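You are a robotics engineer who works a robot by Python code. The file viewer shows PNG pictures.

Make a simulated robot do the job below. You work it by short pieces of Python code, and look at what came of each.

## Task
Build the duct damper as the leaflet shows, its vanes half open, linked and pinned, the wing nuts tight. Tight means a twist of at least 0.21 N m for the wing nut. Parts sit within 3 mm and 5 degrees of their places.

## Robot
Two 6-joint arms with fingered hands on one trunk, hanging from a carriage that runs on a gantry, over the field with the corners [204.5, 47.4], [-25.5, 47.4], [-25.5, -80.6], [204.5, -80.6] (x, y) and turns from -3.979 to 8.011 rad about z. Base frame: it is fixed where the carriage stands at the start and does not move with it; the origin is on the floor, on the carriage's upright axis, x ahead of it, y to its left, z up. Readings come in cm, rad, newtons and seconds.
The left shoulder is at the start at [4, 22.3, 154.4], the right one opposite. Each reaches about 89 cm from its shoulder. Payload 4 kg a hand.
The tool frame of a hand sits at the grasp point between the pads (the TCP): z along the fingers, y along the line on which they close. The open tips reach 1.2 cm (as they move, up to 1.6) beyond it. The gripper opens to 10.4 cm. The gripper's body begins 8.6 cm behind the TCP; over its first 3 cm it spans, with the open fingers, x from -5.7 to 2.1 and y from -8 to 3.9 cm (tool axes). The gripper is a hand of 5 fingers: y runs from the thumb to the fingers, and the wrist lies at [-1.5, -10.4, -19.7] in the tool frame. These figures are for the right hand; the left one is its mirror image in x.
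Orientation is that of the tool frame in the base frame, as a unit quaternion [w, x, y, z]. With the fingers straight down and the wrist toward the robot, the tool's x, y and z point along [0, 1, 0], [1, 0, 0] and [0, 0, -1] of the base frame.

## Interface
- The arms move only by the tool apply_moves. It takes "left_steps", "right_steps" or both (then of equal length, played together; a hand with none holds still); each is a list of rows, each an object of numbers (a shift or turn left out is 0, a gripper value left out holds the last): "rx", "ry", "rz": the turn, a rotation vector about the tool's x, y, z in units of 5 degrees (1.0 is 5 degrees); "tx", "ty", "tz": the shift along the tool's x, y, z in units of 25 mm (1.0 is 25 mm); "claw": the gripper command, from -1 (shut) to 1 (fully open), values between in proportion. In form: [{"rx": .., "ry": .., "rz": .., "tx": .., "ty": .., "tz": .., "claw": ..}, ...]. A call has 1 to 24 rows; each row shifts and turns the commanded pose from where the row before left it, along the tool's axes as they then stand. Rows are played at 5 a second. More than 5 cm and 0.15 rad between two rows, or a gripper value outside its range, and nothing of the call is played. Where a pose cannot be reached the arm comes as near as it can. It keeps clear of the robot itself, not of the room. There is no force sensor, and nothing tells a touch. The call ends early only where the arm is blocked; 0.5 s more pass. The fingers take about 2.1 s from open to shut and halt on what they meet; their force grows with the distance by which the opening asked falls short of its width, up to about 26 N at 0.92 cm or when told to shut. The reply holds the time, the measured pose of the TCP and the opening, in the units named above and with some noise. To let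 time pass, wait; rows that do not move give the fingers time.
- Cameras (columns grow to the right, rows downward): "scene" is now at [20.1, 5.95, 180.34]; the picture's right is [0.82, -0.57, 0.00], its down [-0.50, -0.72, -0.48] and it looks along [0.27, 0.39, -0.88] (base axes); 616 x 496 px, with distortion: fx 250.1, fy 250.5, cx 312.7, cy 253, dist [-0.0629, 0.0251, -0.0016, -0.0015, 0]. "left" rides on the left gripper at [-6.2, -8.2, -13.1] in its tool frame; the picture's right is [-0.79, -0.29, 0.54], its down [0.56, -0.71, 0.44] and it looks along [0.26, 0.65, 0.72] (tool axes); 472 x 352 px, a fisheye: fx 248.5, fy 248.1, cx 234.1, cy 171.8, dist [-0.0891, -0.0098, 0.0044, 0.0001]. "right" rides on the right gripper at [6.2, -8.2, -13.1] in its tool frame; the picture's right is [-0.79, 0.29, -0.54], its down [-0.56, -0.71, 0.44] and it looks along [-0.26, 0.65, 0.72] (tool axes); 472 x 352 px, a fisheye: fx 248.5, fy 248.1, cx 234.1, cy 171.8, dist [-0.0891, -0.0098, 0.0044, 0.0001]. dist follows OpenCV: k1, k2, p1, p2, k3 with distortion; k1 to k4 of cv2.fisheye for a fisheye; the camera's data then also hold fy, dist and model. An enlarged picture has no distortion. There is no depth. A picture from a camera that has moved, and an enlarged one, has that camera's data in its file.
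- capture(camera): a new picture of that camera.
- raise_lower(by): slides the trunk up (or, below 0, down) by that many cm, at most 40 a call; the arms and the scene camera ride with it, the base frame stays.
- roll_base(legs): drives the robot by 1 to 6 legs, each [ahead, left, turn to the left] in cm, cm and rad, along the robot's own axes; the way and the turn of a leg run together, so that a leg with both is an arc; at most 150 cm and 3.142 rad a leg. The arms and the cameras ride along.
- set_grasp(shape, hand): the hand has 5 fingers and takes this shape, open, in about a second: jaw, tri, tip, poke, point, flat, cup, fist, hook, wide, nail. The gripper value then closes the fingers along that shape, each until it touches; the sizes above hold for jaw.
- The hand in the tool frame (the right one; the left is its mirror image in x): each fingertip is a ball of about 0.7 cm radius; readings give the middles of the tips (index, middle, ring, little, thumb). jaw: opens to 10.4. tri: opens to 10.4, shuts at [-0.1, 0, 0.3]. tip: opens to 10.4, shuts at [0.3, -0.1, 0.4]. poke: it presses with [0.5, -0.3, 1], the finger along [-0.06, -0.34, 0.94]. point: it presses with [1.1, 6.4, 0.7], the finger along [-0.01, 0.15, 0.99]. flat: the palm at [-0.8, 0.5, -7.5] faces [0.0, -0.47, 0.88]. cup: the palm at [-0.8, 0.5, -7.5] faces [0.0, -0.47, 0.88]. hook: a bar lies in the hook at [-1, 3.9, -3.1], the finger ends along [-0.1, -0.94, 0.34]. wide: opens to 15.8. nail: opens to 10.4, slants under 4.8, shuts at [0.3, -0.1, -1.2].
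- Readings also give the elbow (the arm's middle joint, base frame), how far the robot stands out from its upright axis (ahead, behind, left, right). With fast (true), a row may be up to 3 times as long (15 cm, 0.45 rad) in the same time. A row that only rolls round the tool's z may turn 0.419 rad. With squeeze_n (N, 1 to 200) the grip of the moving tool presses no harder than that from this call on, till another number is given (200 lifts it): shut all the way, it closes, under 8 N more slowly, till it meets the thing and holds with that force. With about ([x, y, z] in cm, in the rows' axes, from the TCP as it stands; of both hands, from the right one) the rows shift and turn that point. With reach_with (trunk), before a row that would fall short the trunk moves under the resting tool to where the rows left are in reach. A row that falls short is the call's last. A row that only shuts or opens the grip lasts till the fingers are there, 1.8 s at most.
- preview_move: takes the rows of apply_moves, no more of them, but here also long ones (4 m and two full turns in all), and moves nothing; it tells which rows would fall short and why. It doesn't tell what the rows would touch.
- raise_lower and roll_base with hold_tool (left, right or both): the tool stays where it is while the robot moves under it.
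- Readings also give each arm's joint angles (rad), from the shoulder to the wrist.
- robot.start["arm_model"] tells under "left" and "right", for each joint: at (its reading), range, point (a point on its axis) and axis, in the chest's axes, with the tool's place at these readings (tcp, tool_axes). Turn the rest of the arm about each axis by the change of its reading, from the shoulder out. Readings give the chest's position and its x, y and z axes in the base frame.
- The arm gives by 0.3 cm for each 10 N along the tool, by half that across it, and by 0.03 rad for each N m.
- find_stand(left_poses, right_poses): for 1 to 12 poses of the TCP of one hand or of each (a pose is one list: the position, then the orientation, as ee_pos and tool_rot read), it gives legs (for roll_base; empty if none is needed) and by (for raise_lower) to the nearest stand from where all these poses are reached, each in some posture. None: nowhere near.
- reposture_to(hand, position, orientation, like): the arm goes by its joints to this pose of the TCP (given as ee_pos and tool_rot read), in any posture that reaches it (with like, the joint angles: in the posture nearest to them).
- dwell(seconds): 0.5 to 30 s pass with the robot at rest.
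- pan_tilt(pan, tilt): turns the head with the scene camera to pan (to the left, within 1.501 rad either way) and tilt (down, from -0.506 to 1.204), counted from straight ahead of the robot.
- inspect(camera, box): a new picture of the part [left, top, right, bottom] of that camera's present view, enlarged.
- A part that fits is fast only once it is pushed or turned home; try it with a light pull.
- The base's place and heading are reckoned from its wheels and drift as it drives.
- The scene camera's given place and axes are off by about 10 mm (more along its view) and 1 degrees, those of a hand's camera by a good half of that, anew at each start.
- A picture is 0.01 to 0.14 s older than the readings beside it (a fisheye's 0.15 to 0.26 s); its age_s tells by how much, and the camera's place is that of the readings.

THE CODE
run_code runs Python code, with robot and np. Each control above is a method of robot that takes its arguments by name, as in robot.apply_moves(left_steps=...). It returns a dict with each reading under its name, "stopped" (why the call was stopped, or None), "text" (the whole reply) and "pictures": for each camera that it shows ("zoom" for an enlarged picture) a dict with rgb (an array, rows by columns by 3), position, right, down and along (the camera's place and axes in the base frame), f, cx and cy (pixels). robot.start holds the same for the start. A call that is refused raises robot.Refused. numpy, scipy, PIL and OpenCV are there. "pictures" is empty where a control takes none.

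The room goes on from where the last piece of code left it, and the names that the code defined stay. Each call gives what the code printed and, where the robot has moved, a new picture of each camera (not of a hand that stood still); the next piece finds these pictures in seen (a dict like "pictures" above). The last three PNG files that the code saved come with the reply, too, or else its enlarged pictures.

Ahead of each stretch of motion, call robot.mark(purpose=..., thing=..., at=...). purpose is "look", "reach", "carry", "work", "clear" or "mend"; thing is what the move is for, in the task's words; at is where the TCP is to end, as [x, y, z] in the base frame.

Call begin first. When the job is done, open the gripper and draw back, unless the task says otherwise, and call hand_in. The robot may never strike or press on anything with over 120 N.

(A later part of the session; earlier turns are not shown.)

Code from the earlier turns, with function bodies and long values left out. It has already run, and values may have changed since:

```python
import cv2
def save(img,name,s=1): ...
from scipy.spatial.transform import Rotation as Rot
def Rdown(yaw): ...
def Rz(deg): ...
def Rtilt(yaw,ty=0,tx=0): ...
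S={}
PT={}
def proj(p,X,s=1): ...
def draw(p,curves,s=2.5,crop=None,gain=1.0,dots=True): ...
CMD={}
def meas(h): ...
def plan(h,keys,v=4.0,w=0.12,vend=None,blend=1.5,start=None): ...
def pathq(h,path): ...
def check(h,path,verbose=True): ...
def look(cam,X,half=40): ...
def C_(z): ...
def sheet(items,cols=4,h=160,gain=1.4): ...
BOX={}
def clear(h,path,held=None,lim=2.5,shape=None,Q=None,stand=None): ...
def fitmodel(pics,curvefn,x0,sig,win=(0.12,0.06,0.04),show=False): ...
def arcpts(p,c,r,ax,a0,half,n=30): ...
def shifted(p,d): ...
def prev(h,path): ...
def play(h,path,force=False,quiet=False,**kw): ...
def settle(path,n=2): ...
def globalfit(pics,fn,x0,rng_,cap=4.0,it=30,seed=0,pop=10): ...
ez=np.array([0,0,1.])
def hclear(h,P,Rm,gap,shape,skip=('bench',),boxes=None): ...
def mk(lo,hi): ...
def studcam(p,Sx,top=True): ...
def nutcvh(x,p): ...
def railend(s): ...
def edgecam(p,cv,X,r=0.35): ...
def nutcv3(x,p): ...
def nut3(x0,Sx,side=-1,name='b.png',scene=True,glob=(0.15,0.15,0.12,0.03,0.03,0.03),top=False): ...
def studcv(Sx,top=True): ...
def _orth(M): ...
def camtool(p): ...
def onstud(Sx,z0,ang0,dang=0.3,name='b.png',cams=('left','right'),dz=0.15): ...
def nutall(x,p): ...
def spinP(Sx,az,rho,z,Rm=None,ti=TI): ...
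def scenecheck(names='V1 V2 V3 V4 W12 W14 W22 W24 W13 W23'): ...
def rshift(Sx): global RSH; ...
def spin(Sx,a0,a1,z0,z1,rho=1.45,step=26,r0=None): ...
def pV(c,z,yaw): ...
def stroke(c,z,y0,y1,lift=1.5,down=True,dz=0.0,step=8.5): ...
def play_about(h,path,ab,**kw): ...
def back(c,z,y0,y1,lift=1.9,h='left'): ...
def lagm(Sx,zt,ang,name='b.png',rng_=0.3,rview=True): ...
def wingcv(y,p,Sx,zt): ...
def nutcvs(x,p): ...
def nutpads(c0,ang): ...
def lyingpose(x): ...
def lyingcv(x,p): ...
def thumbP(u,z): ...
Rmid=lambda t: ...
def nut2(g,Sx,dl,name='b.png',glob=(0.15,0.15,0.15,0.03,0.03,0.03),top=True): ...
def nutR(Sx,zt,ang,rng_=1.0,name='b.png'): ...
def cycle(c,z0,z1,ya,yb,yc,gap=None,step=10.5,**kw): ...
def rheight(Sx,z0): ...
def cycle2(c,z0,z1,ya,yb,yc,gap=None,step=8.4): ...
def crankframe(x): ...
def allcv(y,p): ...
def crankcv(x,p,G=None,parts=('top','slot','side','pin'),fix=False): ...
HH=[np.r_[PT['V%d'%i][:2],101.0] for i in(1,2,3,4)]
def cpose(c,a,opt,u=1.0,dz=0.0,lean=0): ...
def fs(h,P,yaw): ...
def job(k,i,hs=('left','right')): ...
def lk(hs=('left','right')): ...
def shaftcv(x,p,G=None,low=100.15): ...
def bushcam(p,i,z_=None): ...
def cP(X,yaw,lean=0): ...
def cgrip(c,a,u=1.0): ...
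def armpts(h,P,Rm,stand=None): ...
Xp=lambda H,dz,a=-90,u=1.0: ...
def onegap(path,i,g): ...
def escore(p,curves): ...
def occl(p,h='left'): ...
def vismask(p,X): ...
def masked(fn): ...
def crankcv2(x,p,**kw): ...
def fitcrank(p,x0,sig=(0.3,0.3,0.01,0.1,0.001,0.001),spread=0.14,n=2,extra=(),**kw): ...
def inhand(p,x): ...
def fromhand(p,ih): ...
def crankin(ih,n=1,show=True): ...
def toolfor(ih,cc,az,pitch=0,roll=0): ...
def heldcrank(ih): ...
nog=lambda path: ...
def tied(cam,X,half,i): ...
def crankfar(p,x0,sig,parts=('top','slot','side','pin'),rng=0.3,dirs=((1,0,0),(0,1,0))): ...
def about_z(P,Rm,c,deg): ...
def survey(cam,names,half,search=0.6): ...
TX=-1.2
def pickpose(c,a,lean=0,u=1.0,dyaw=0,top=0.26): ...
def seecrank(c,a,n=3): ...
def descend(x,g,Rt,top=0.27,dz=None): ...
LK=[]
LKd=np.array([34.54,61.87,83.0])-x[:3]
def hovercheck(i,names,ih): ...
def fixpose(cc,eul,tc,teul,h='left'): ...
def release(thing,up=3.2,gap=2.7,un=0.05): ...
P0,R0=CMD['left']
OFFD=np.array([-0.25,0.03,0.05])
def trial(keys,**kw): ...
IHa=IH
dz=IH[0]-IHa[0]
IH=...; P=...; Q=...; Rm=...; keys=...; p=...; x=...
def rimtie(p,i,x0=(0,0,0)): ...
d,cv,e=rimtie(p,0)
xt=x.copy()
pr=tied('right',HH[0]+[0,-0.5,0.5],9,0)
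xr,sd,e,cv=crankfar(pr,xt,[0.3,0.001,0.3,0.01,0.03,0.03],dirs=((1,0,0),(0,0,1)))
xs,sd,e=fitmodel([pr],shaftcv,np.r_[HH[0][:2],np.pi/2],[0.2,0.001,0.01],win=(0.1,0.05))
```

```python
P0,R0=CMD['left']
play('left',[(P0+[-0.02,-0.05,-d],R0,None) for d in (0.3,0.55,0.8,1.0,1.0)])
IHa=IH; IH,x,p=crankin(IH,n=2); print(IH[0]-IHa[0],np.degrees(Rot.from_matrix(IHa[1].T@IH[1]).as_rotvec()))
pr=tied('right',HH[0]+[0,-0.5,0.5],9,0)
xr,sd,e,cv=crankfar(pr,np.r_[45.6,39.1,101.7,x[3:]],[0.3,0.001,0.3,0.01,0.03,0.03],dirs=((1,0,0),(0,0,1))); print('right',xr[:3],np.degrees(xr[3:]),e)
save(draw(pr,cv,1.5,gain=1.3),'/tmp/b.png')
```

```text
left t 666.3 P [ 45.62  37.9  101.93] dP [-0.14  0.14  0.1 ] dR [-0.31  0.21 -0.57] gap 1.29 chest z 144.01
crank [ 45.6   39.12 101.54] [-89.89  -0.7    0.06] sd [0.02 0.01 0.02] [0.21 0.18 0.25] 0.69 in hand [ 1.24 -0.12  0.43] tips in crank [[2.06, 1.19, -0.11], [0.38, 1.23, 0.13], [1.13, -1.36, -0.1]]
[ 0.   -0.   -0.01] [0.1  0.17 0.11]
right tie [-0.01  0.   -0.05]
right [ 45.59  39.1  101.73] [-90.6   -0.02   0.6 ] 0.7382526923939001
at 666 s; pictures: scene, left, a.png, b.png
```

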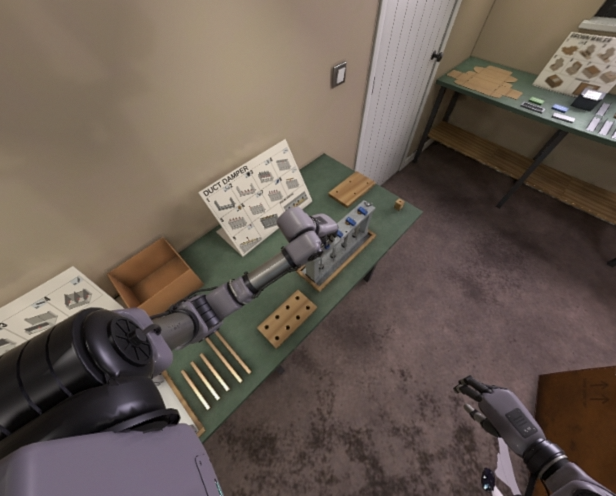

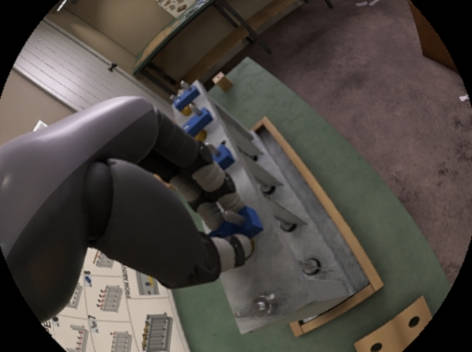

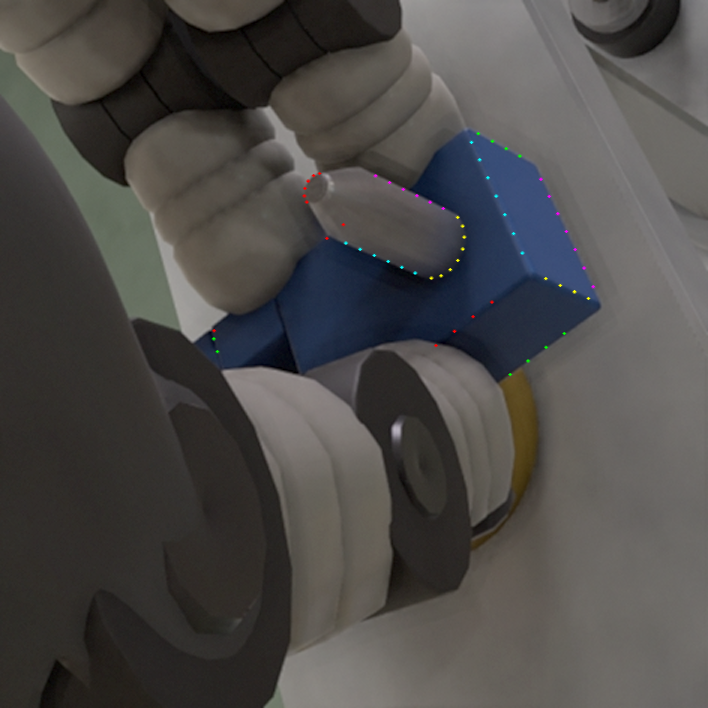

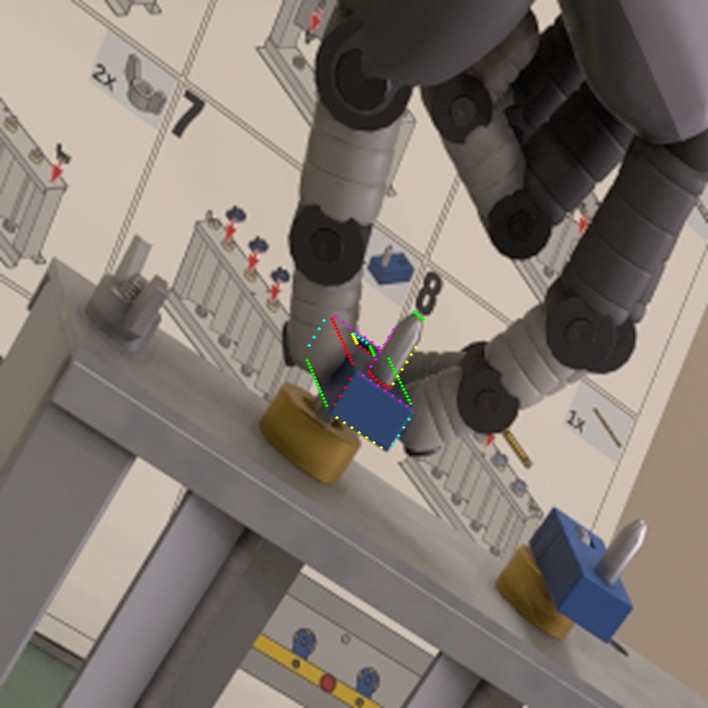

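```python
robot.mark(purpose='work',thing='crank 4',at=[45.6,37.8,101.2])
P0,R0=CMD['left']
play('left',[(P0+[0,-y_,-d],R0,None) for d,y_ in ((0.3,0.02),(0.55,0.05),(0.72,0.08),(0.82,0.09),(0.82,0.09))])
IHa=IH; IH,x,p=crankin(IH,n=2); print(IH[0]-IHa[0],np.degrees(Rot.from_matrix(IHa[1].T@IH[1]).as_rotvec()))
pr=tied('right',HH[0]+[0,-0.5,0.5],9,0)
xr,sd,e,cv=crankfar(pr,np.r_[45.6,39.1,101.0,x[3:]],[0.3,0.001,0.3,0.01,0.03,0.03],dirs=((1,0,0),(0,0,1))); print('right',xr[:3],np.degrees(xr[3:]),e)
save(draw(pr,cv,1.5,gain=1.3),'/tmp/b.png')
```

```text
left t 667.5 P [ 45.63  37.63 101.23] dP [-0.13 -0.04  0.22] dR [-0.23  0.13 -0.57] gap 1.29 chest z 144.01
crank [ 45.49  39.05 100.94] [-89.69   0.4   -0.46] sd [0.02 0.01 0.03] [0.22 0.23 0.25] 0.59 in hand [ 1.24 -0.14  0.38] tips in crank [[2.07, 1.18, -0.03], [0.37, 1.25, 0.1], [1.13, -1.34, -0.15]]
[-0.   -0.02 -0.05] [-0.67  1.06  0.24]
right tie [-0.18 -0.    0.  ]
right [ 45.46  39.1  101.29] [-89.82   0.79   0.19] 0.7692500627493274
at 667 s; pictures: scene, left, a.png, b.png
```

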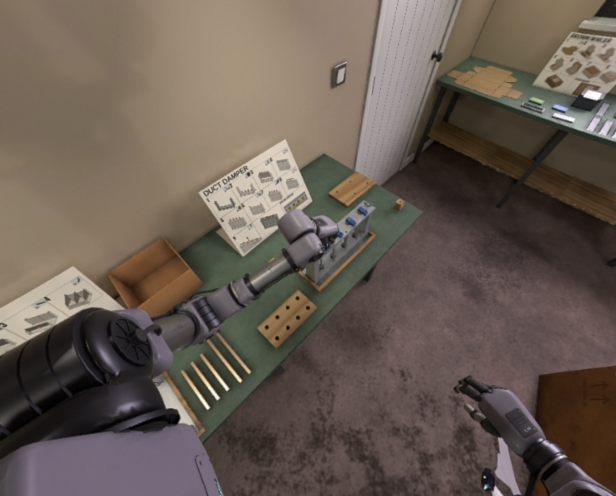

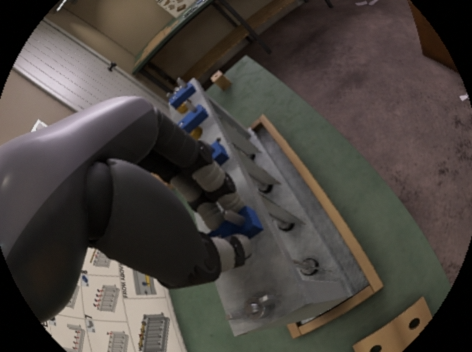

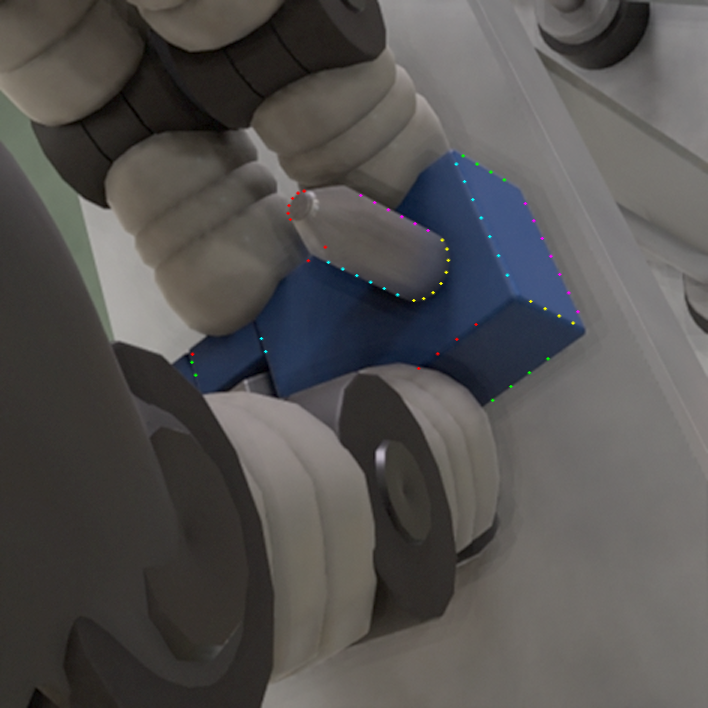

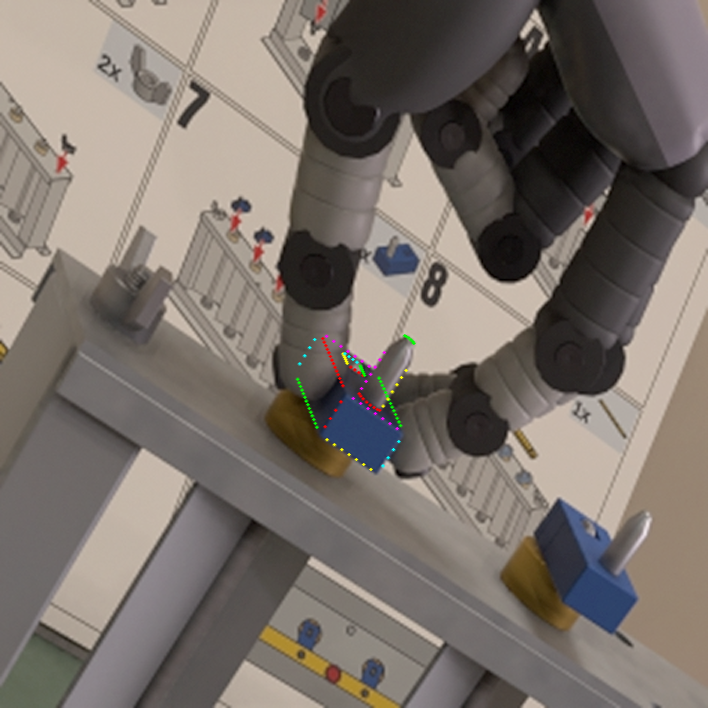

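```python
release('crank 4',3.4)
BOX['crank1']=mk([44.7,36.2,99.9],[46.4,39.9,101.2]); BOX['cpin1']=mk([45.2,36.5,101],[45.9,37.3,102.7])
def allcranks(cam='scene',idx=(0,1,2,3),half=7,parts=('top','slot','side','pin'),d=(0.0,0.14,0)):
    items=[]; out={}
    for i in idx:
        p=shifted(C_(look(cam,HH[i]+[0,-1,0],half)),np.array(d))
        xq,sd,e,cv=crankfar(p,np.r_[HH[i][0],39.04,101.04,-np.pi/2,0.04,0],[0.3,0.3,0.02,0.05,0.1,0.05],parts=parts); cc,Rc=crankframe(xq); out[i]=xq
        print(cam,i,xq[:3],np.degrees(xq[3:]),round(e,2),'pin base',cc+Rc@[2.095,0,0],'tip',cc+Rc@[2.095,0,1.6]); items.append((p,cv,HH[i]+[0,-1,0],2.8))
    return out,items
o,items=allcranks('scene',(1,2,3))
o2,it2=allcranks('right',(0,1,2,3),d=(0,0,-0.05))
save(sheet(items+it2,4,170),'/tmp/a.png')
```

```text
left t 669.6 P [ 45.71  37.68 104.48] dP [-0.05  0.01  0.07] dR [-0.39  0.13 -0.58] gap 2.87 chest z 144.0
scene 1 [ 52.58  38.99 101.04] [-89.67   2.67   0.25] 0.36 pin base [ 52.59  36.9  100.94] tip [ 52.58  36.82 102.54]
scene 2 [ 59.6   39.   101.04] [-90.28   2.48  -0.04] 0.44 pin base [ 59.59  36.91 100.95] tip [ 59.59  36.84 102.55]
scene 3 [ 66.54  39.02 101.04] [-89.61   5.03   0.62] 0.41 pin base [ 66.55  36.93 100.86] tip [ 66.54  36.79 102.45]
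right 0 [ 45.93  39.82 101.04] [-90.57   2.11   0.03] 0.73 pin base [ 45.91  37.73 100.97] tip [ 45.9   37.67 102.56]
right 1 [ 53.    39.4  101.04] [-93.18   0.31  -1.13] 0.47 pin base [ 52.88  37.31 101.03] tip [ 52.91  37.3  102.63]
right 2 [ 59.92  39.54 101.03] [-90.17   2.59   0.34] 0.33 pin base [ 59.91  37.45 100.94] tip [ 59.9   37.38 102.54]
right 3 [ 66.71  39.35 101.03] [-89.97   3.33  -0.68] 0.24 pin base [ 66.72  37.26 100.91] tip [ 66.74  37.17 102.51]
at 670 s; pictures: scene, left, a.png
```

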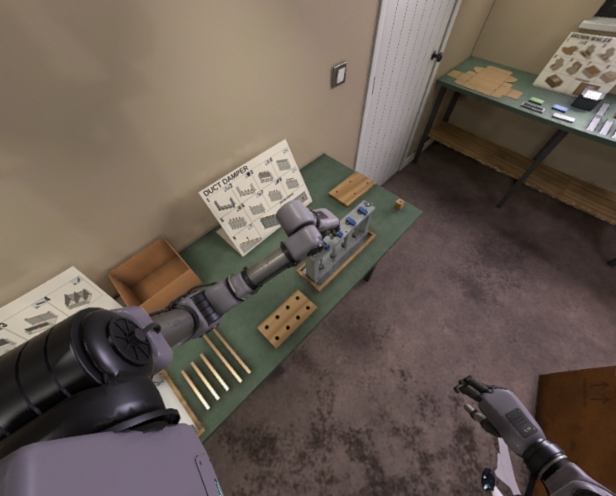

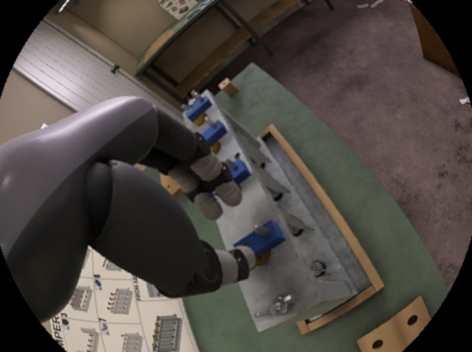

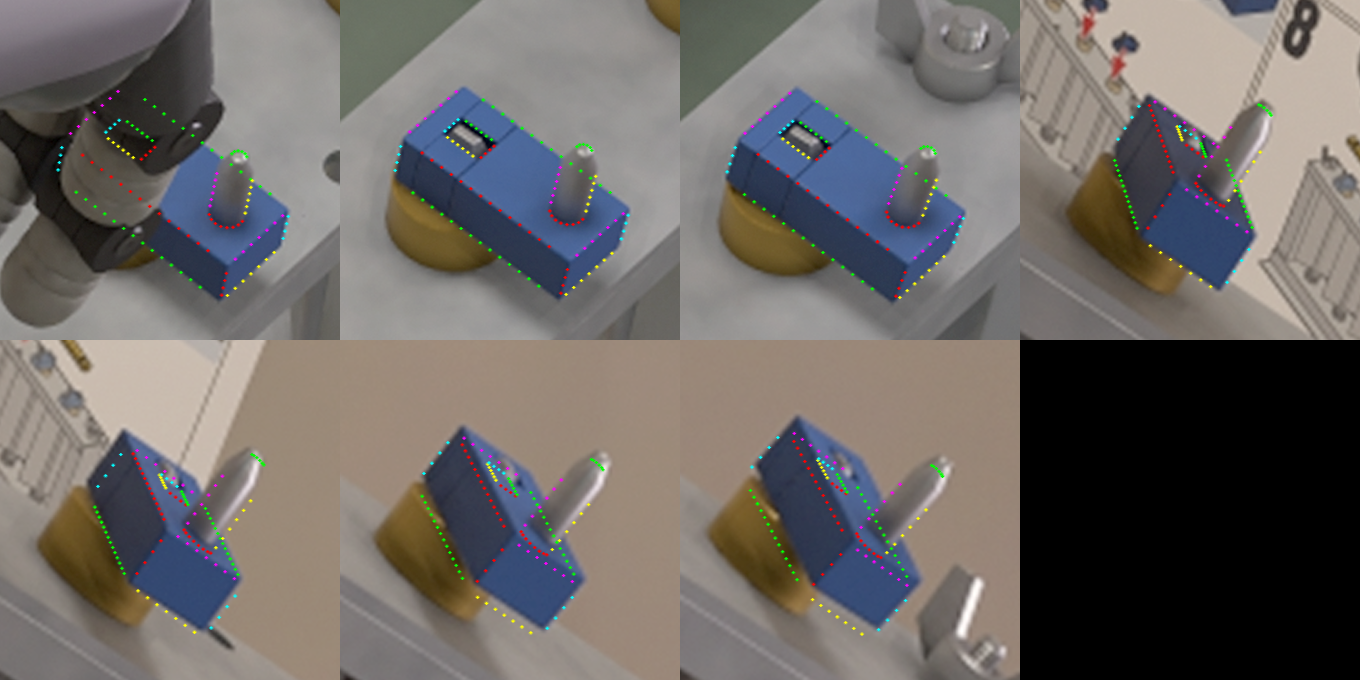

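```python
LG=dict(L=11.6,W=0.75,T=0.8,r=0.36,rm=0.36,pitch=7.0)
def linkcv(x,p,G=None,span=None,parts=('top','side','hole','end')):
    G=G or LG; c,Rm=crankframe(x); W_=lambda u,v,w:c+Rm@np.array([u,v,w]); cam=Rm.T@(p['position']-c); o=[]; L,W,T=G['L'],G['W'],G['T']
    if '_vis' not in p:
        us=np.arange(-11,11.01,0.5); uv=proj(p,np.array([W_(u,0,0) for u in us])); H_,Wd=p['rgb'].shape[:2]; ok=(uv[:,0]>0)&(uv[:,0]<Wd)&(uv[:,1]>0)&(uv[:,1]<H_)&(np.array([(W_(u,0,0)-p['position'])@p['along'] for u in us])>2)
        p['_vis']=(us[ok],1 if cam[1]>0 else -1,abs(cam[1])>W+0.1*abs(cam[2]),cam.copy())
    us,sd,sv,cm=p['_vis']
    if len(us)<2: return o
    for s in (1,-1):
        if 'top' in parts: o.append((np.array([W_(u,s*W,0) for u in us]),0))
    if sv and 'side' in parts: o.append((np.array([W_(u,sd*W,-T) for u in us]),0))
    for k in (-1.5,-0.5,0,0.5,1.5):
        u=k*G['pitch']
        if 'hole' in parts and us.min()-0.3<k*7<us.max()+0.3:
            t=np.linspace(0,2*np.pi,17)[:-1]; r=G['rm'] if k==0 else G['r']; o.append((np.array([W_(u+r*np.cos(a),r*np.sin(a),0) for a in t]),0))
    for s in (1,-1):
        if 'end' in parts and (s*us).max()>10.6:
            o.append((np.array([W_(s*L,v,0) for v in np.linspace(-0.8*W,0.8*W,7)]),0))
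            if s*cm[0]>12.5: o.append((np.array([W_(s*L,v,-T) for v in np.linspace(-0.8*W,0.8*W,7)]),0))
    return o
PS=[shifted(C_(look('scene',np.array([xx,55.2,83.7]),13)),np.array([0.14,0.1,0])) for xx in (16,24,32)]
PR=[C_(look('right',np.array([xx,55.2,83.7]),14)) for xx in (18,30)]
PLk=[shifted(q,LKd) for q in LK]
x0=np.r_[23.9,55.2,83.9,0,0,0]
save(np.hstack([cv2.resize(draw(q,[c for c,_ in linkcv(x0,q)],1,gain=1.4),(480,480)) for q in PS]),'/tmp/a.png')
save(np.hstack([cv2.resize(draw(q,[c for c,_ in linkcv(x0,q)],1,gain=1.4),(480,480)) for q in PR+PLk[:1]]),'/tmp/b.png')
```

```text
at 670 s; pictures: a.png, b.png
```

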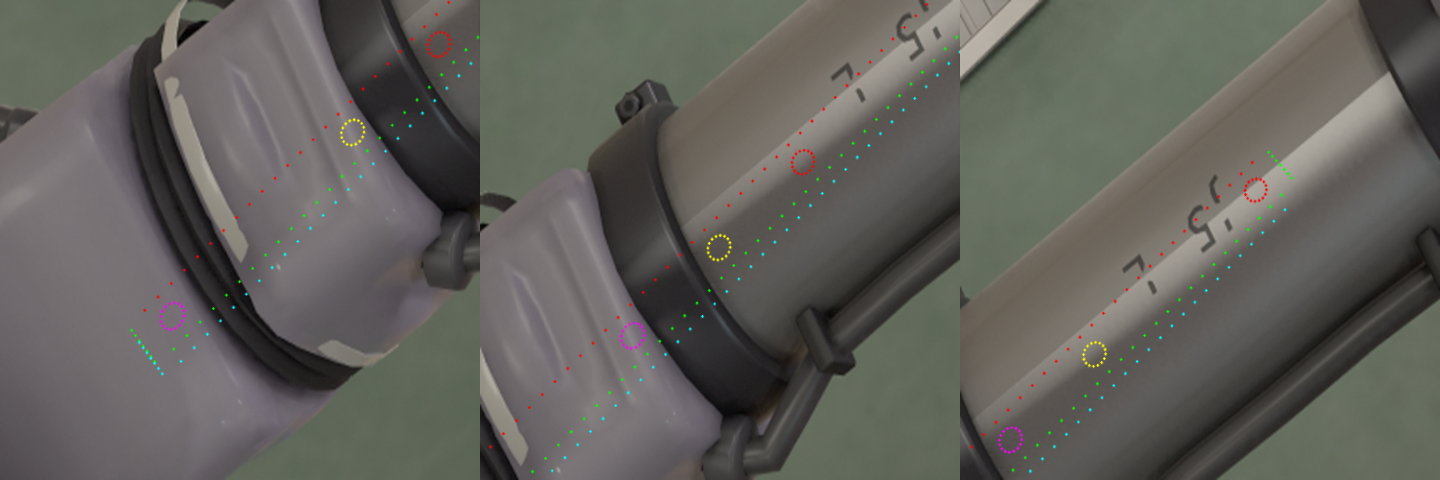

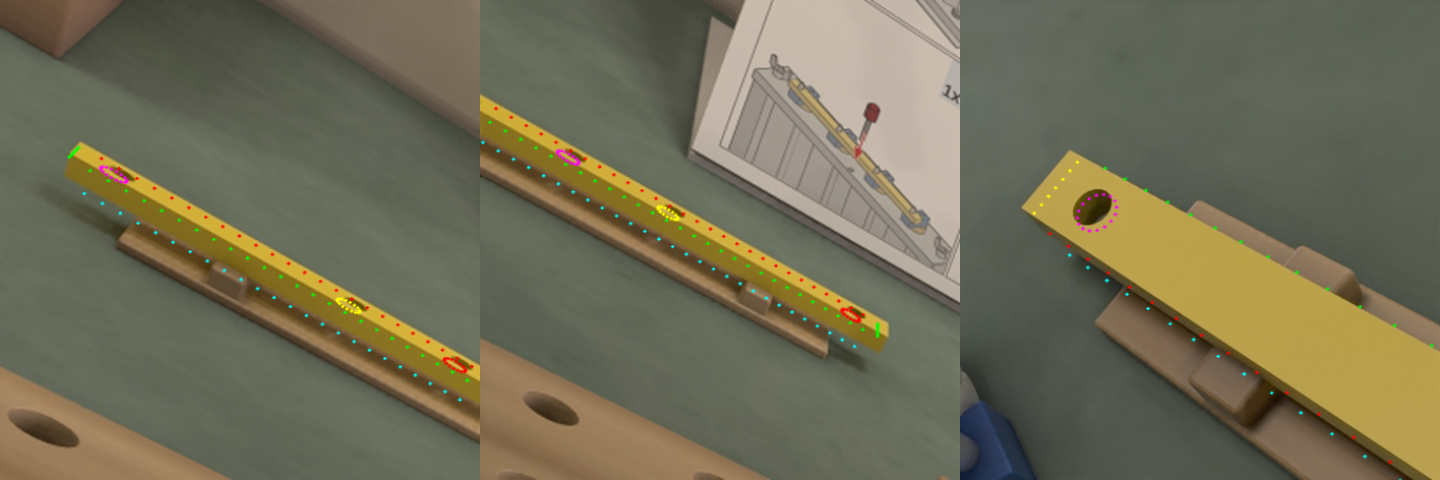

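```python
def lg(x): return dict(L=x[6],W=x[7],T=x[8],r=x[9],rm=x[10],pitch=7.0)
f=lambda x,p:linkcv(x[:6],p,lg(x))
x0=np.r_[23.95,55.15,83.95,0,0,0,11.7,0.7,0.8,0.35,0.35]
for q in PLk: q.pop('_vis',None); f(x0,q)
xg,s=globalfit(PLk,f,x0,np.array([0.25,0.25,0.2,0.02,1e-4,1e-4,0.2,0.08,0.15,0.03,0.03]),it=60,pop=10); print(xg,s)
xl,sd,e=fitmodel(PLk,f,xg,[0.2,0.2,0.2,0.02,1e-3,1e-3,0.2,0.1,0.2,0.05,0.05],win=(0.08,0.05,0.04)); print(np.round(xl,3).tolist(),np.round(sd,3).tolist(),e)
save(np.hstack([draw(q,[c for c,_ in f(xl,q)],1.5,gain=1.4) for q in PLk]),'/tmp/a.png')
for q in PR: q.pop('_vis',None)
xg,s=globalfit(PR,f,xl,np.array([0.3,1e-3,0.4,1e-3,1e-4,1e-4,0.05,0.01,0.2,0.01,0.01]),it=40,pop=10)
xr,sd,e=fitmodel(PR,f,xg,[0.2,0.001,0.2,0.002,0.01,1e-3,0.1,0.01,0.2,0.01,0.01],win=(0.08,0.05)); print(np.round(xr,3).tolist(),e)
save(np.hstack([draw(q,[c for c,_ in f(xr,q)],1.5,gain=1.4) for q in PR]),'/tmp/b.png')
```

```text
[24.2  55.1  83.78  0.    0.   -0.   11.75  0.71  0.85  0.37  0.35] 0.9852423689563014
[24.167, 55.128, 83.768, 0.0, -0.0, -0.0, 11.801, 0.7, 0.791, 0.362, 0.364] [0.004, 0.003, 0.011, 0.0, 0.001, 0.001, 0.007, 0.001, 0.02, 0.002, 0.003] 0.16464102906487765
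[24.081, 55.129, 84.123, 0.001, -0.002, -0.0, 11.769, 0.712, 0.796, 0.353, 0.357] 0.22031796973601261
at 670 s; pictures: a.png, b.png
```

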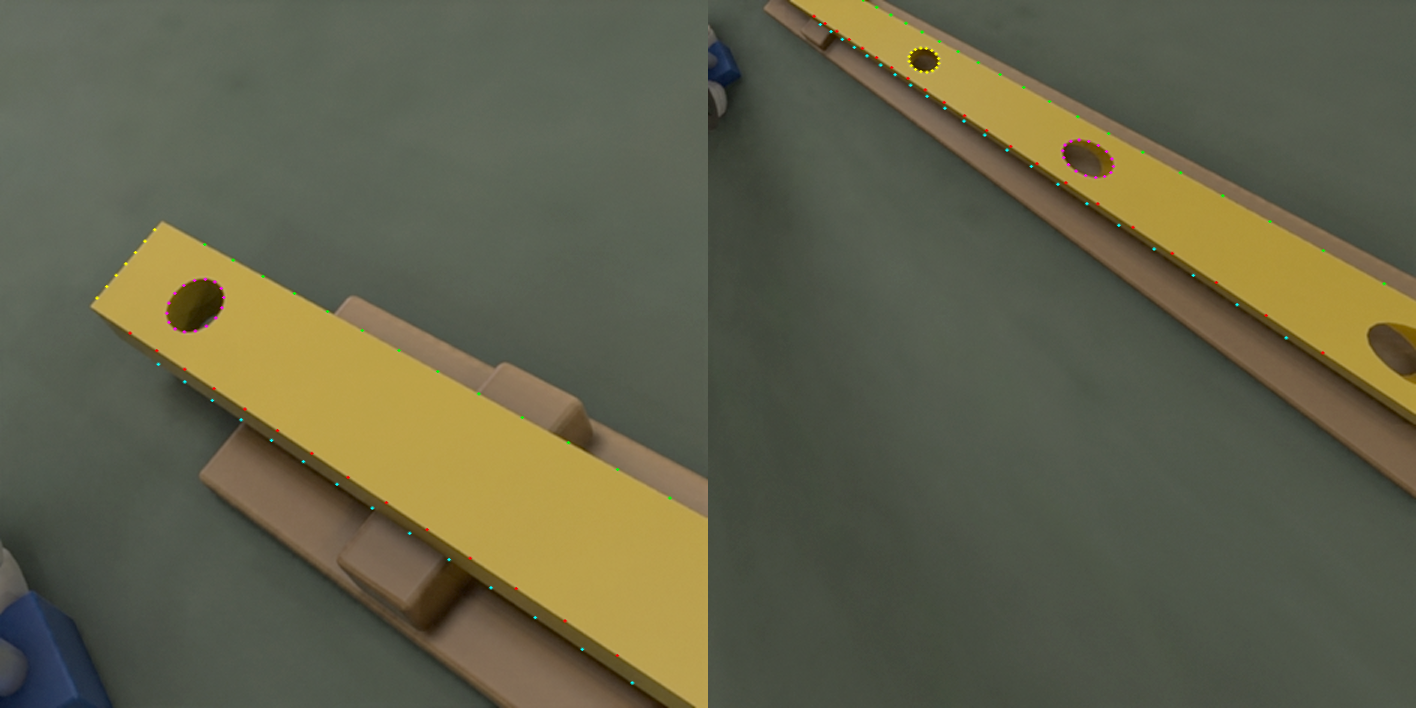

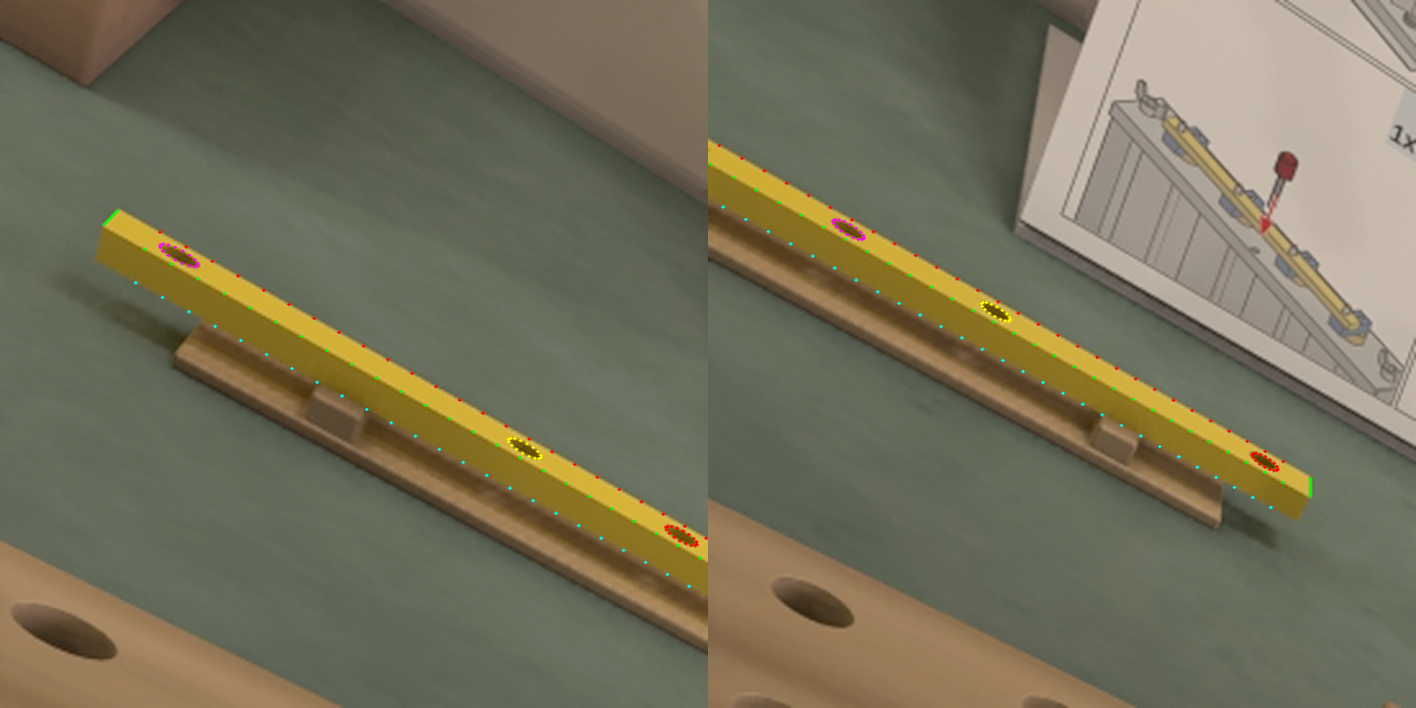

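```python
LG=dict(L=11.8,W=0.70,T=0.8,r=0.362,rm=0.362,pitch=7.0)
BOX['link']=mk([12.3,54.4,83.1],[35.9,55.85,83.95]); BOX['lrest']=mk([14.6,53.6,81.9],[33.6,56.7,82.35])
Rm=Rtilt(90,0,-2.0); P=np.array([24.1,55.13,83.58])-Rm@np.array([0.1,-0.03,0.35])
R0=CMD['left'][1]
keys=[((41,43,105.3),Rtilt(15,3,TX),None),((31,51,98),Rtilt(55,0,TX),None),(P+[1,-0.4,6],Rz(-6)@Rm,None),(P+[0,0,1.8],Rm,None,1.8)]
path,Q=trial(keys); check('left',path); clear('left',path+[(P,Rm,None)],lim=2.5); print(prev('left',path))
for dz in (0,3,5): print(armpts('left',np.array([56.07,36.9,101.7+dz]),Rm))
print(hclear('left',np.array([56.17,36.9,101.75]),Rm,2.7,'tri'))
```

```text
rows 16 err 0.0 margins [0.77 0.64 0.52 2.63 0.54 1.1 ] min|q6| 1.29 max dq [0.07 0.07 0.07 0.06 0.03 0.18] end q [-0.29  0.47  1.53 -0.2  -1.42  1.9 ]
clear {'fingers-shaft1': (2.5, 0), 'fingers-crank1': (2.3, 0), 'fingers-cpin1': (1.2, 0), 'thumb-cpin1': (2.5, 0), 'fingers-link': (0.6, 16), 'thumb-link': (0.4, 16), 'fingers-lrest': (0.6, 16), 'thumb-lrest': (0.5, 16), 'fingers-bench': (1.0, 16), 'thumb-bench': (0.9, 16)}
['every row is in reach']
(np.float64(0.26), 'cpin2', np.float64(16.4), array([ 23.4,  24.1, 124. ]), array([ 32.8,  23.2, 119.8]), array([ 53.6,  21. , 117.2]), array([ 54.6,  29.2, 116.8]))
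(np.float64(0.26), 'cpin2', np.float64(18.6), array([ 23.3,  24.2, 123.8]), array([ 33.1,  23.3, 120.6]), array([ 53.9,  20.9, 120.1]), array([ 54.6,  29.2, 119.8]))
(np.float64(0.26), 'cpin1', np.float64(19.9), array([ 23.4,  24.3, 123.9]), array([ 33.3,  23.3, 121.3]), array([ 54.2,  20.9, 122.1]), array([ 54.6,  29.2, 121.8]))
(1.0, 'fingers-crank2')
at 670 s; pictures: scene
```

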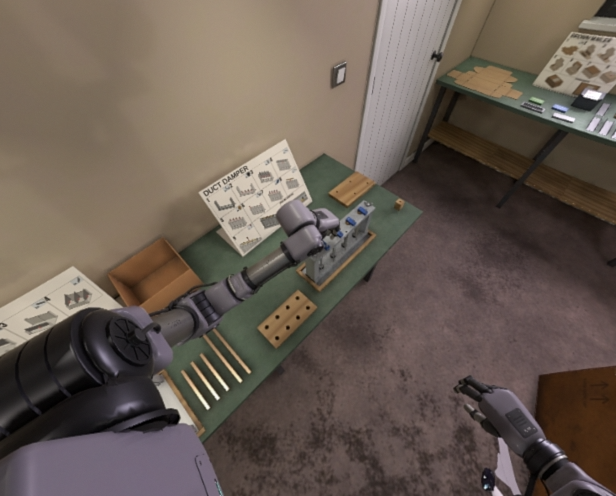

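```python
robot.mark(purpose='reach',thing='link',at=[float(v) for v in P])
play('left',path)
def linkpics(cam,c,us,half): return [C_(look(cam,np.array(c)+[u,0,0],half)) for u in us]
def fitlink(ps,x0,rng=(0.4,0.4,0.2,0.03,0.005,0.005),sig=(0.3,0.3,0.2,0.05,0.01,0.02),mask=True,it=30,**kw):
    f0=lambda x,p:linkcv(x,p,**kw); f=masked(f0) if mask else f0
    def rs(x):
        for q in ps: q.pop('_vis',None); q.pop('_mk',None); f(x,q)
    rs(x0); xg,s=globalfit(ps,f,x0,np.array(rng),it=it,pop=10); rs(xg)
    x,sd,e=fitmodel(ps,f,xg,sig,win=(0.08,0.05,0.04))
    for q in ps: q['cv']=[c for c,_ in f(x,q)]
    print('link',x[:3],np.degrees(x[3:]),'sd',sd[:3],np.degrees(sd[3:]),round(e,2),round(s,2)); return x
def strip(ps,s=1.0,gain=1.4): return np.hstack([cv2.resize(draw(q,q['cv'],s,gain=gain),(int(472*s),int(472*s))) for q in ps])
ps=linkpics('left',[24.1,55.13,83.8],(2.5,9),52)
xl=fitlink(ps,np.r_[24.1,55.13,83.9,0,0,0]); save(strip(ps,1.4),'/tmp/a.png')
Pt,Rt=camtool(ps[0]); print('link top centre in tool',Rt.T@(xl[:3]-Pt),'yaw',np.degrees(np.arctan2(Rt[1,1],Rt[0,1])),Pt-CMD['left'][0])
o,items=allcranks('scene'); PINS=o; save(sheet(items,4,170),'/tmp/b.png')
```

```text
left t 673.0 P [24.31 55.3  85.69] dP [ 0.11  0.15 -0.04] dR [-0.28  0.36 -0.8 ] gap 2.87 chest z 144.01
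link [24.18 55.24 83.84] [-0.02 -0.11  0.26] sd [0.   0.01 0.01] [0.07 0.12 0.16] 0.19 0.98
link top centre in tool [ 0.18 -0.13  1.86] yaw 89.16252477221884 [ 0.18  0.16 -0.03]
scene 0 [ 45.6   38.99 101.04] [-91.02   2.23  -0.42] 0.4 pin base [ 45.56  36.89 100.96] tip [ 45.58  36.83 102.55]
scene 1 [ 52.59  39.01 101.04] [-89.77   2.82   0.48] 0.43 pin base [ 52.6   36.92 100.94] tip [ 52.59  36.84 102.53]
scene 2 [ 59.63  39.02 101.04] [-90.24   2.61   0.16] 0.38 pin base [ 59.62  36.93 100.95] tip [ 59.61  36.85 102.54]
scene 3 [ 66.56  39.04 101.04] [-89.63   4.92   0.69] 0.41 pin base [ 66.57  36.95 100.86] tip [ 66.55  36.81 102.46]
at 673 s; pictures: scene, left, a.png, b.png
```

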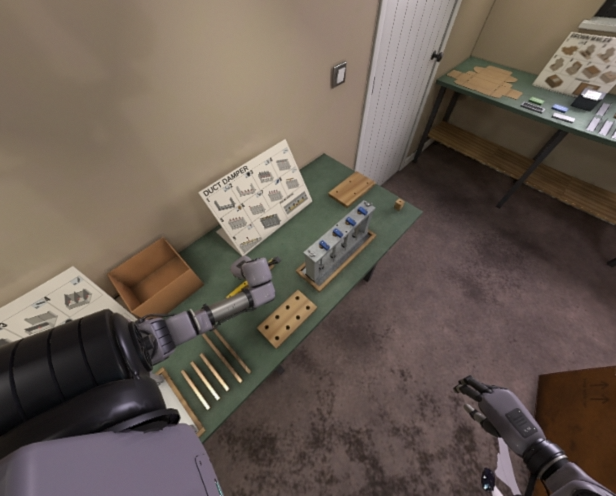

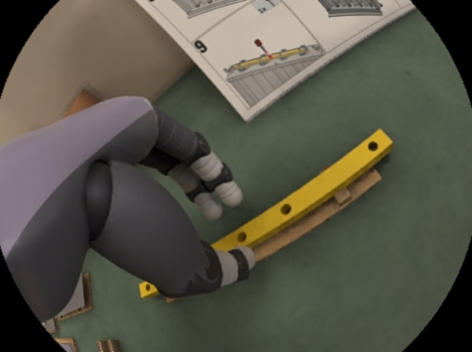

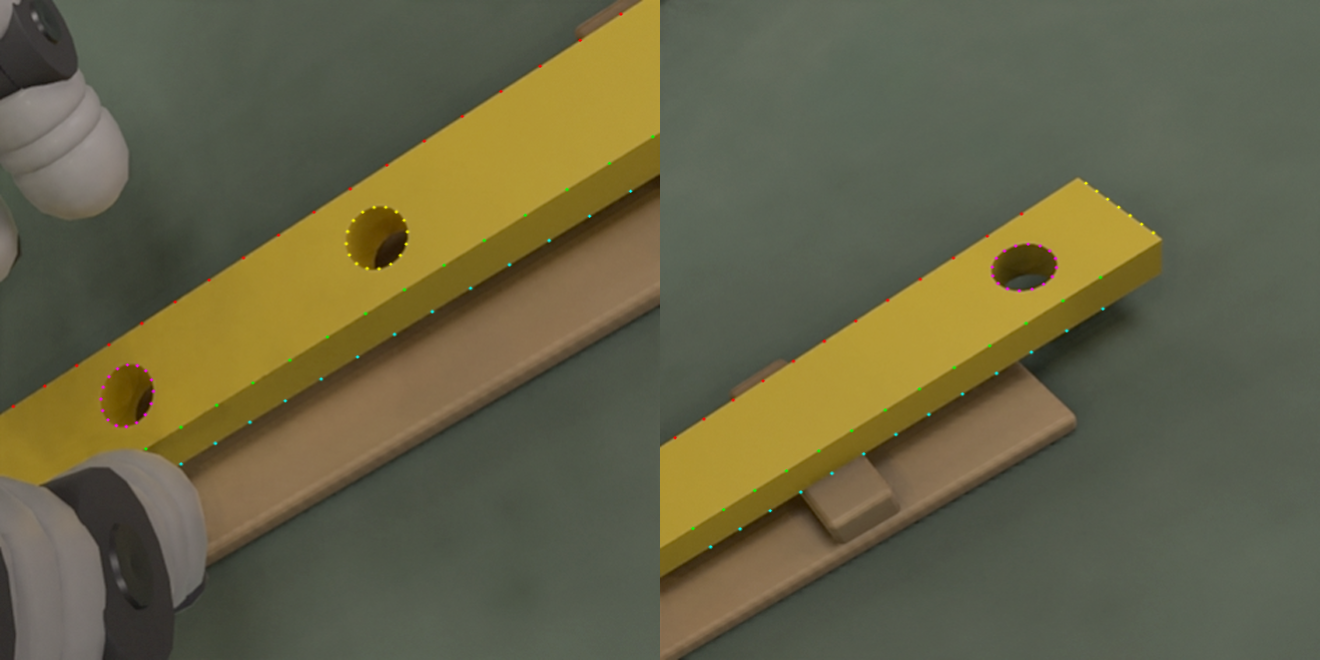

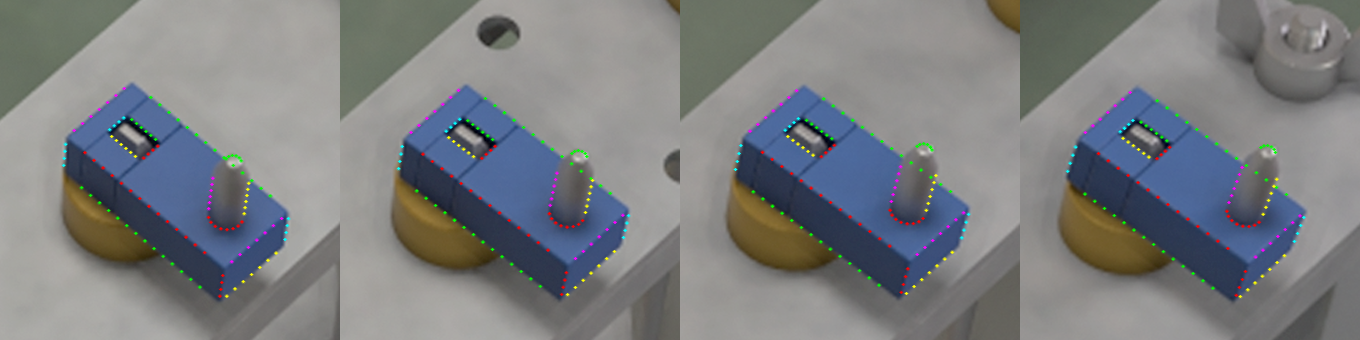

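```python
P0,R0=CMD['left']; P=P0+Rt@(Rt.T@(xl[:3]-Pt)-[0.12,-0.08,0.0]); R1=Rz(0.8)@R0
play('left',[(P+[0,0,1.0],R1,None),(P+[0,0,0.35],R1,None),(P,R1,None),(P,R1,0.0),(P,R1,None),(P,R1,None)],squeeze_n=12)
def linkin(ih,us=(2.5,9),rng=(0.3,0.3,0.2,0.06,0.02,0.05),extra=True):
    P_,R_=meas('left'); c=P_+R_@ih[0]; e=R_@ih[1][:,0]; ps=[C_(look('left',c+u*e,52)) for u in us]
    if extra: ps.append(C_(look('left',c-10.5*e,22)))
    x=fitlink(ps[:len(us)],fromhand(ps[0],ih),rng=rng,sig=(0.3,0.3,0.2,0.05,0.03,0.08),it=40); ih=inhand(ps[0],x); cc,Rc=crankframe(x); Pt,Rt=camtool(ps[0])
    print('in hand',ih[0],np.degrees(Rot.from_matrix(Rdown(90)@ih[1]).as_euler('ZYX')),'tips in link',((Pt+np.array(S['left_fingertips'])[[0,1,4]]@Rt.T-cc)@Rc).round(2).tolist())
    if extra: ps[-1]['cv']=[c_ for c_,_ in linkcv(x,ps[-1])]
    save(strip(ps,1.0),'/tmp/a.png'); return ih,x,ps
P_,R_=meas('left'); IL=(R_.T@(xl[:3]-P_),R_.T)
IL,xl,ps=linkin(IL)
```

```text
left t 675.6 P [24.06 55.29 83.95] dP [-0.06  0.13  0.08] dR [-0.17  0.45 -0.56] gap 0.95 chest z 144.01
link [24.08 55.07 83.87] [0.05 0.04 0.16] sd [0.   0.01 0.01] [0.07 0.1  0.17] 0.19 0.99
in hand [ 0.09 -0.05  0.14] [-0.18 -0.43 -1.52] tips in link [[0.67, 1.18, -0.26], [-0.88, 1.18, -0.22], [0.07, -1.24, -0.18]]
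at 676 s; pictures: scene, left, a.png
```

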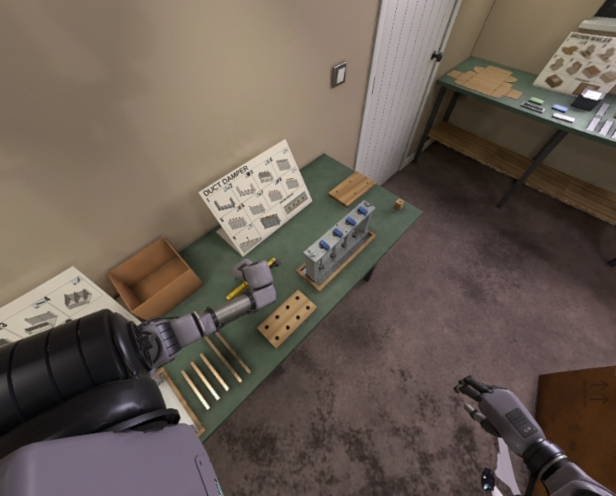

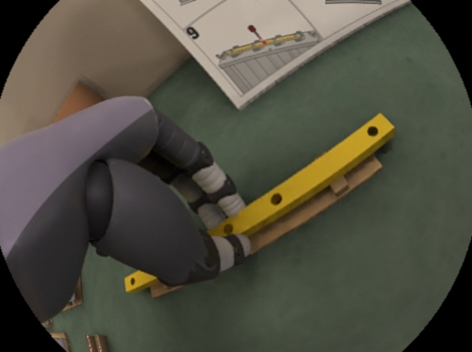

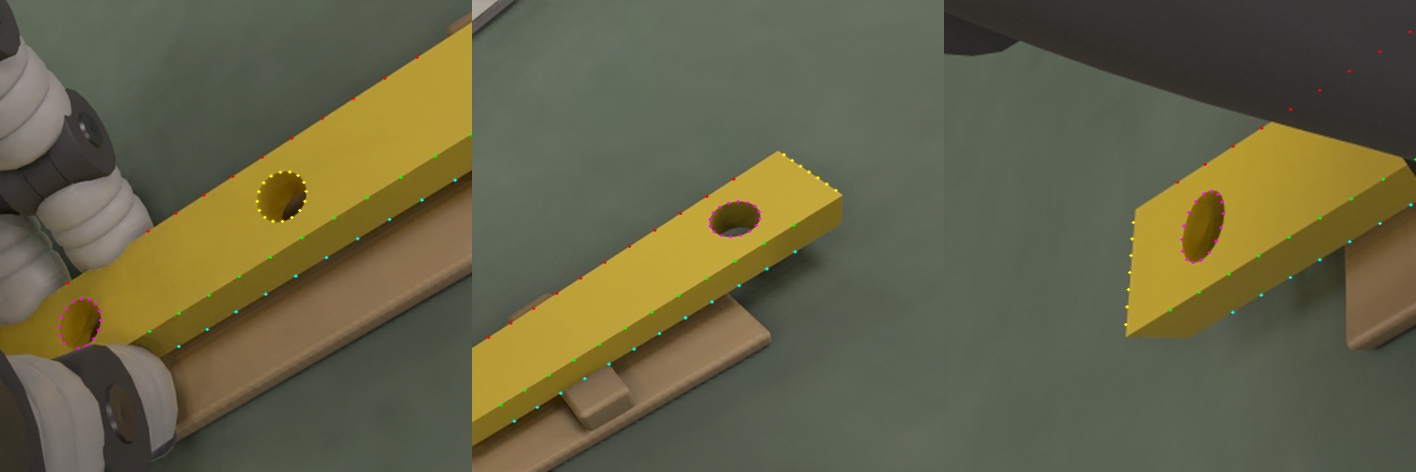

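```python
def heldlink(ih):
    X=np.array([[u,0,-0.4] for u in np.arange(-11.2,11.3,0.8)]); return (ih[0]+X@ih[1].T,[0.8]*len(X))
del BOX['link']
P0,R0=CMD['left']
P,Rm=toolfor(IL,[56.08,36.83,104.05],0.3); P=P-[-0.2,0.0,0.0]
keys=[(P0+[0,0,1.5],R0,None,0.8),(P0+[1.5,-0.2,6],R0,None,2.5),((38,51,101.5),Rm,None,3.5),((50,42.5,105.8),Rm,None,3.5),(P+[-0.6,0.6,0.9],Rm,None,2.5),(P,Rm,None,0.9)]
path,Q=trial(keys); check('left',path); clear('left',[(p_,r,1.1) for p_,r,g in path],held=heldlink(IL),lim=2.0); print(prev('left',path+[(P-[0,0,2.4],Rm,None)]))
```

```text
rows 20 err 0.02 margins [0.87 0.26 0.6  2.25 0.16 1.09] min|q6| 1.39 max dq [0.1  0.06 0.14 0.08 0.07 0.06] end q [ 0.88  0.09  0.63 -0.61 -1.61  1.69]
clear {'fingers-bench': (1.3, 0), 'fingers-lrest': (0.8, 0), 'thumb-bench': (1.2, 0), 'thumb-lrest': (0.8, 0), 'held-bench': (1.0, 0), 'held-lrest': (0.5, 0), 'thumb-cpin2': (1.7, 15), 'held-cpin1': (0.2, 19), 'held-cpin4': (0.2, 19), 'held-cpin3': (0.2, 19), 'held-cpin2': (0.2, 19), 'held-crank4': (1.6, 18), 'held-crank3': (1.6, 18), 'held-crank2': (1.6, 18), 'held-crank1': (1.6, 18), 'fingers-cpin3': (1.8, 18)}
['every row is in reach']
at 676 s; pictures: scene
```

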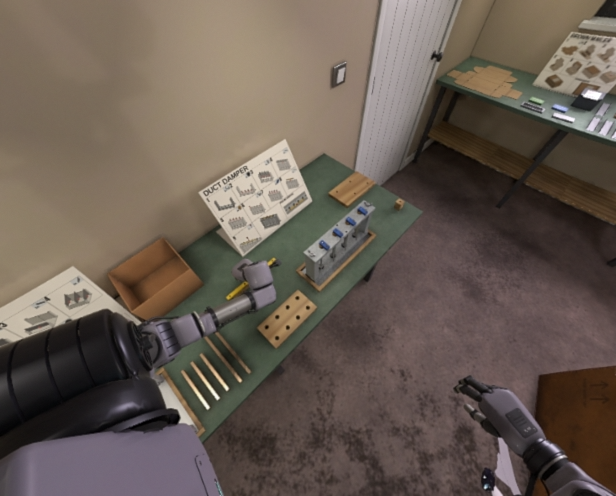

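```python
robot.mark(purpose='carry',thing='link',at=[56.3,36.9,101.9])
play('left',path)
IL,xl,ps=linkin(IL)
z=look('right',np.array([56,37,102.5]),36); save(z['rgb'],'/tmp/b.png',2)
z=look('scene',np.array([56,37,102.5]),32); save(z['rgb'],'/tmp/c.png',2)
```

```text
left t 679.8 P [ 56.18  36.82 104.14] dP [-0.19 -0.06 -0.05] dR [-0.15  0.25 -0.14] gap 0.86 chest z 144.01
link [ 56.12  36.71 104.04] [ 1.07 -0.1   0.52] sd [0.   0.01 0.02] [0.07 0.12 0.18] 0.27 0.98
in hand [ 0.09 -0.07  0.2 ] [ 0.85 -0.84 -0.85] tips in link [[0.69, 1.18, -0.22], [-0.86, 1.2, -0.16], [-0.08, -1.19, -0.1]]
at 680 s; pictures: scene, left, a.png, b.png, c.png
```

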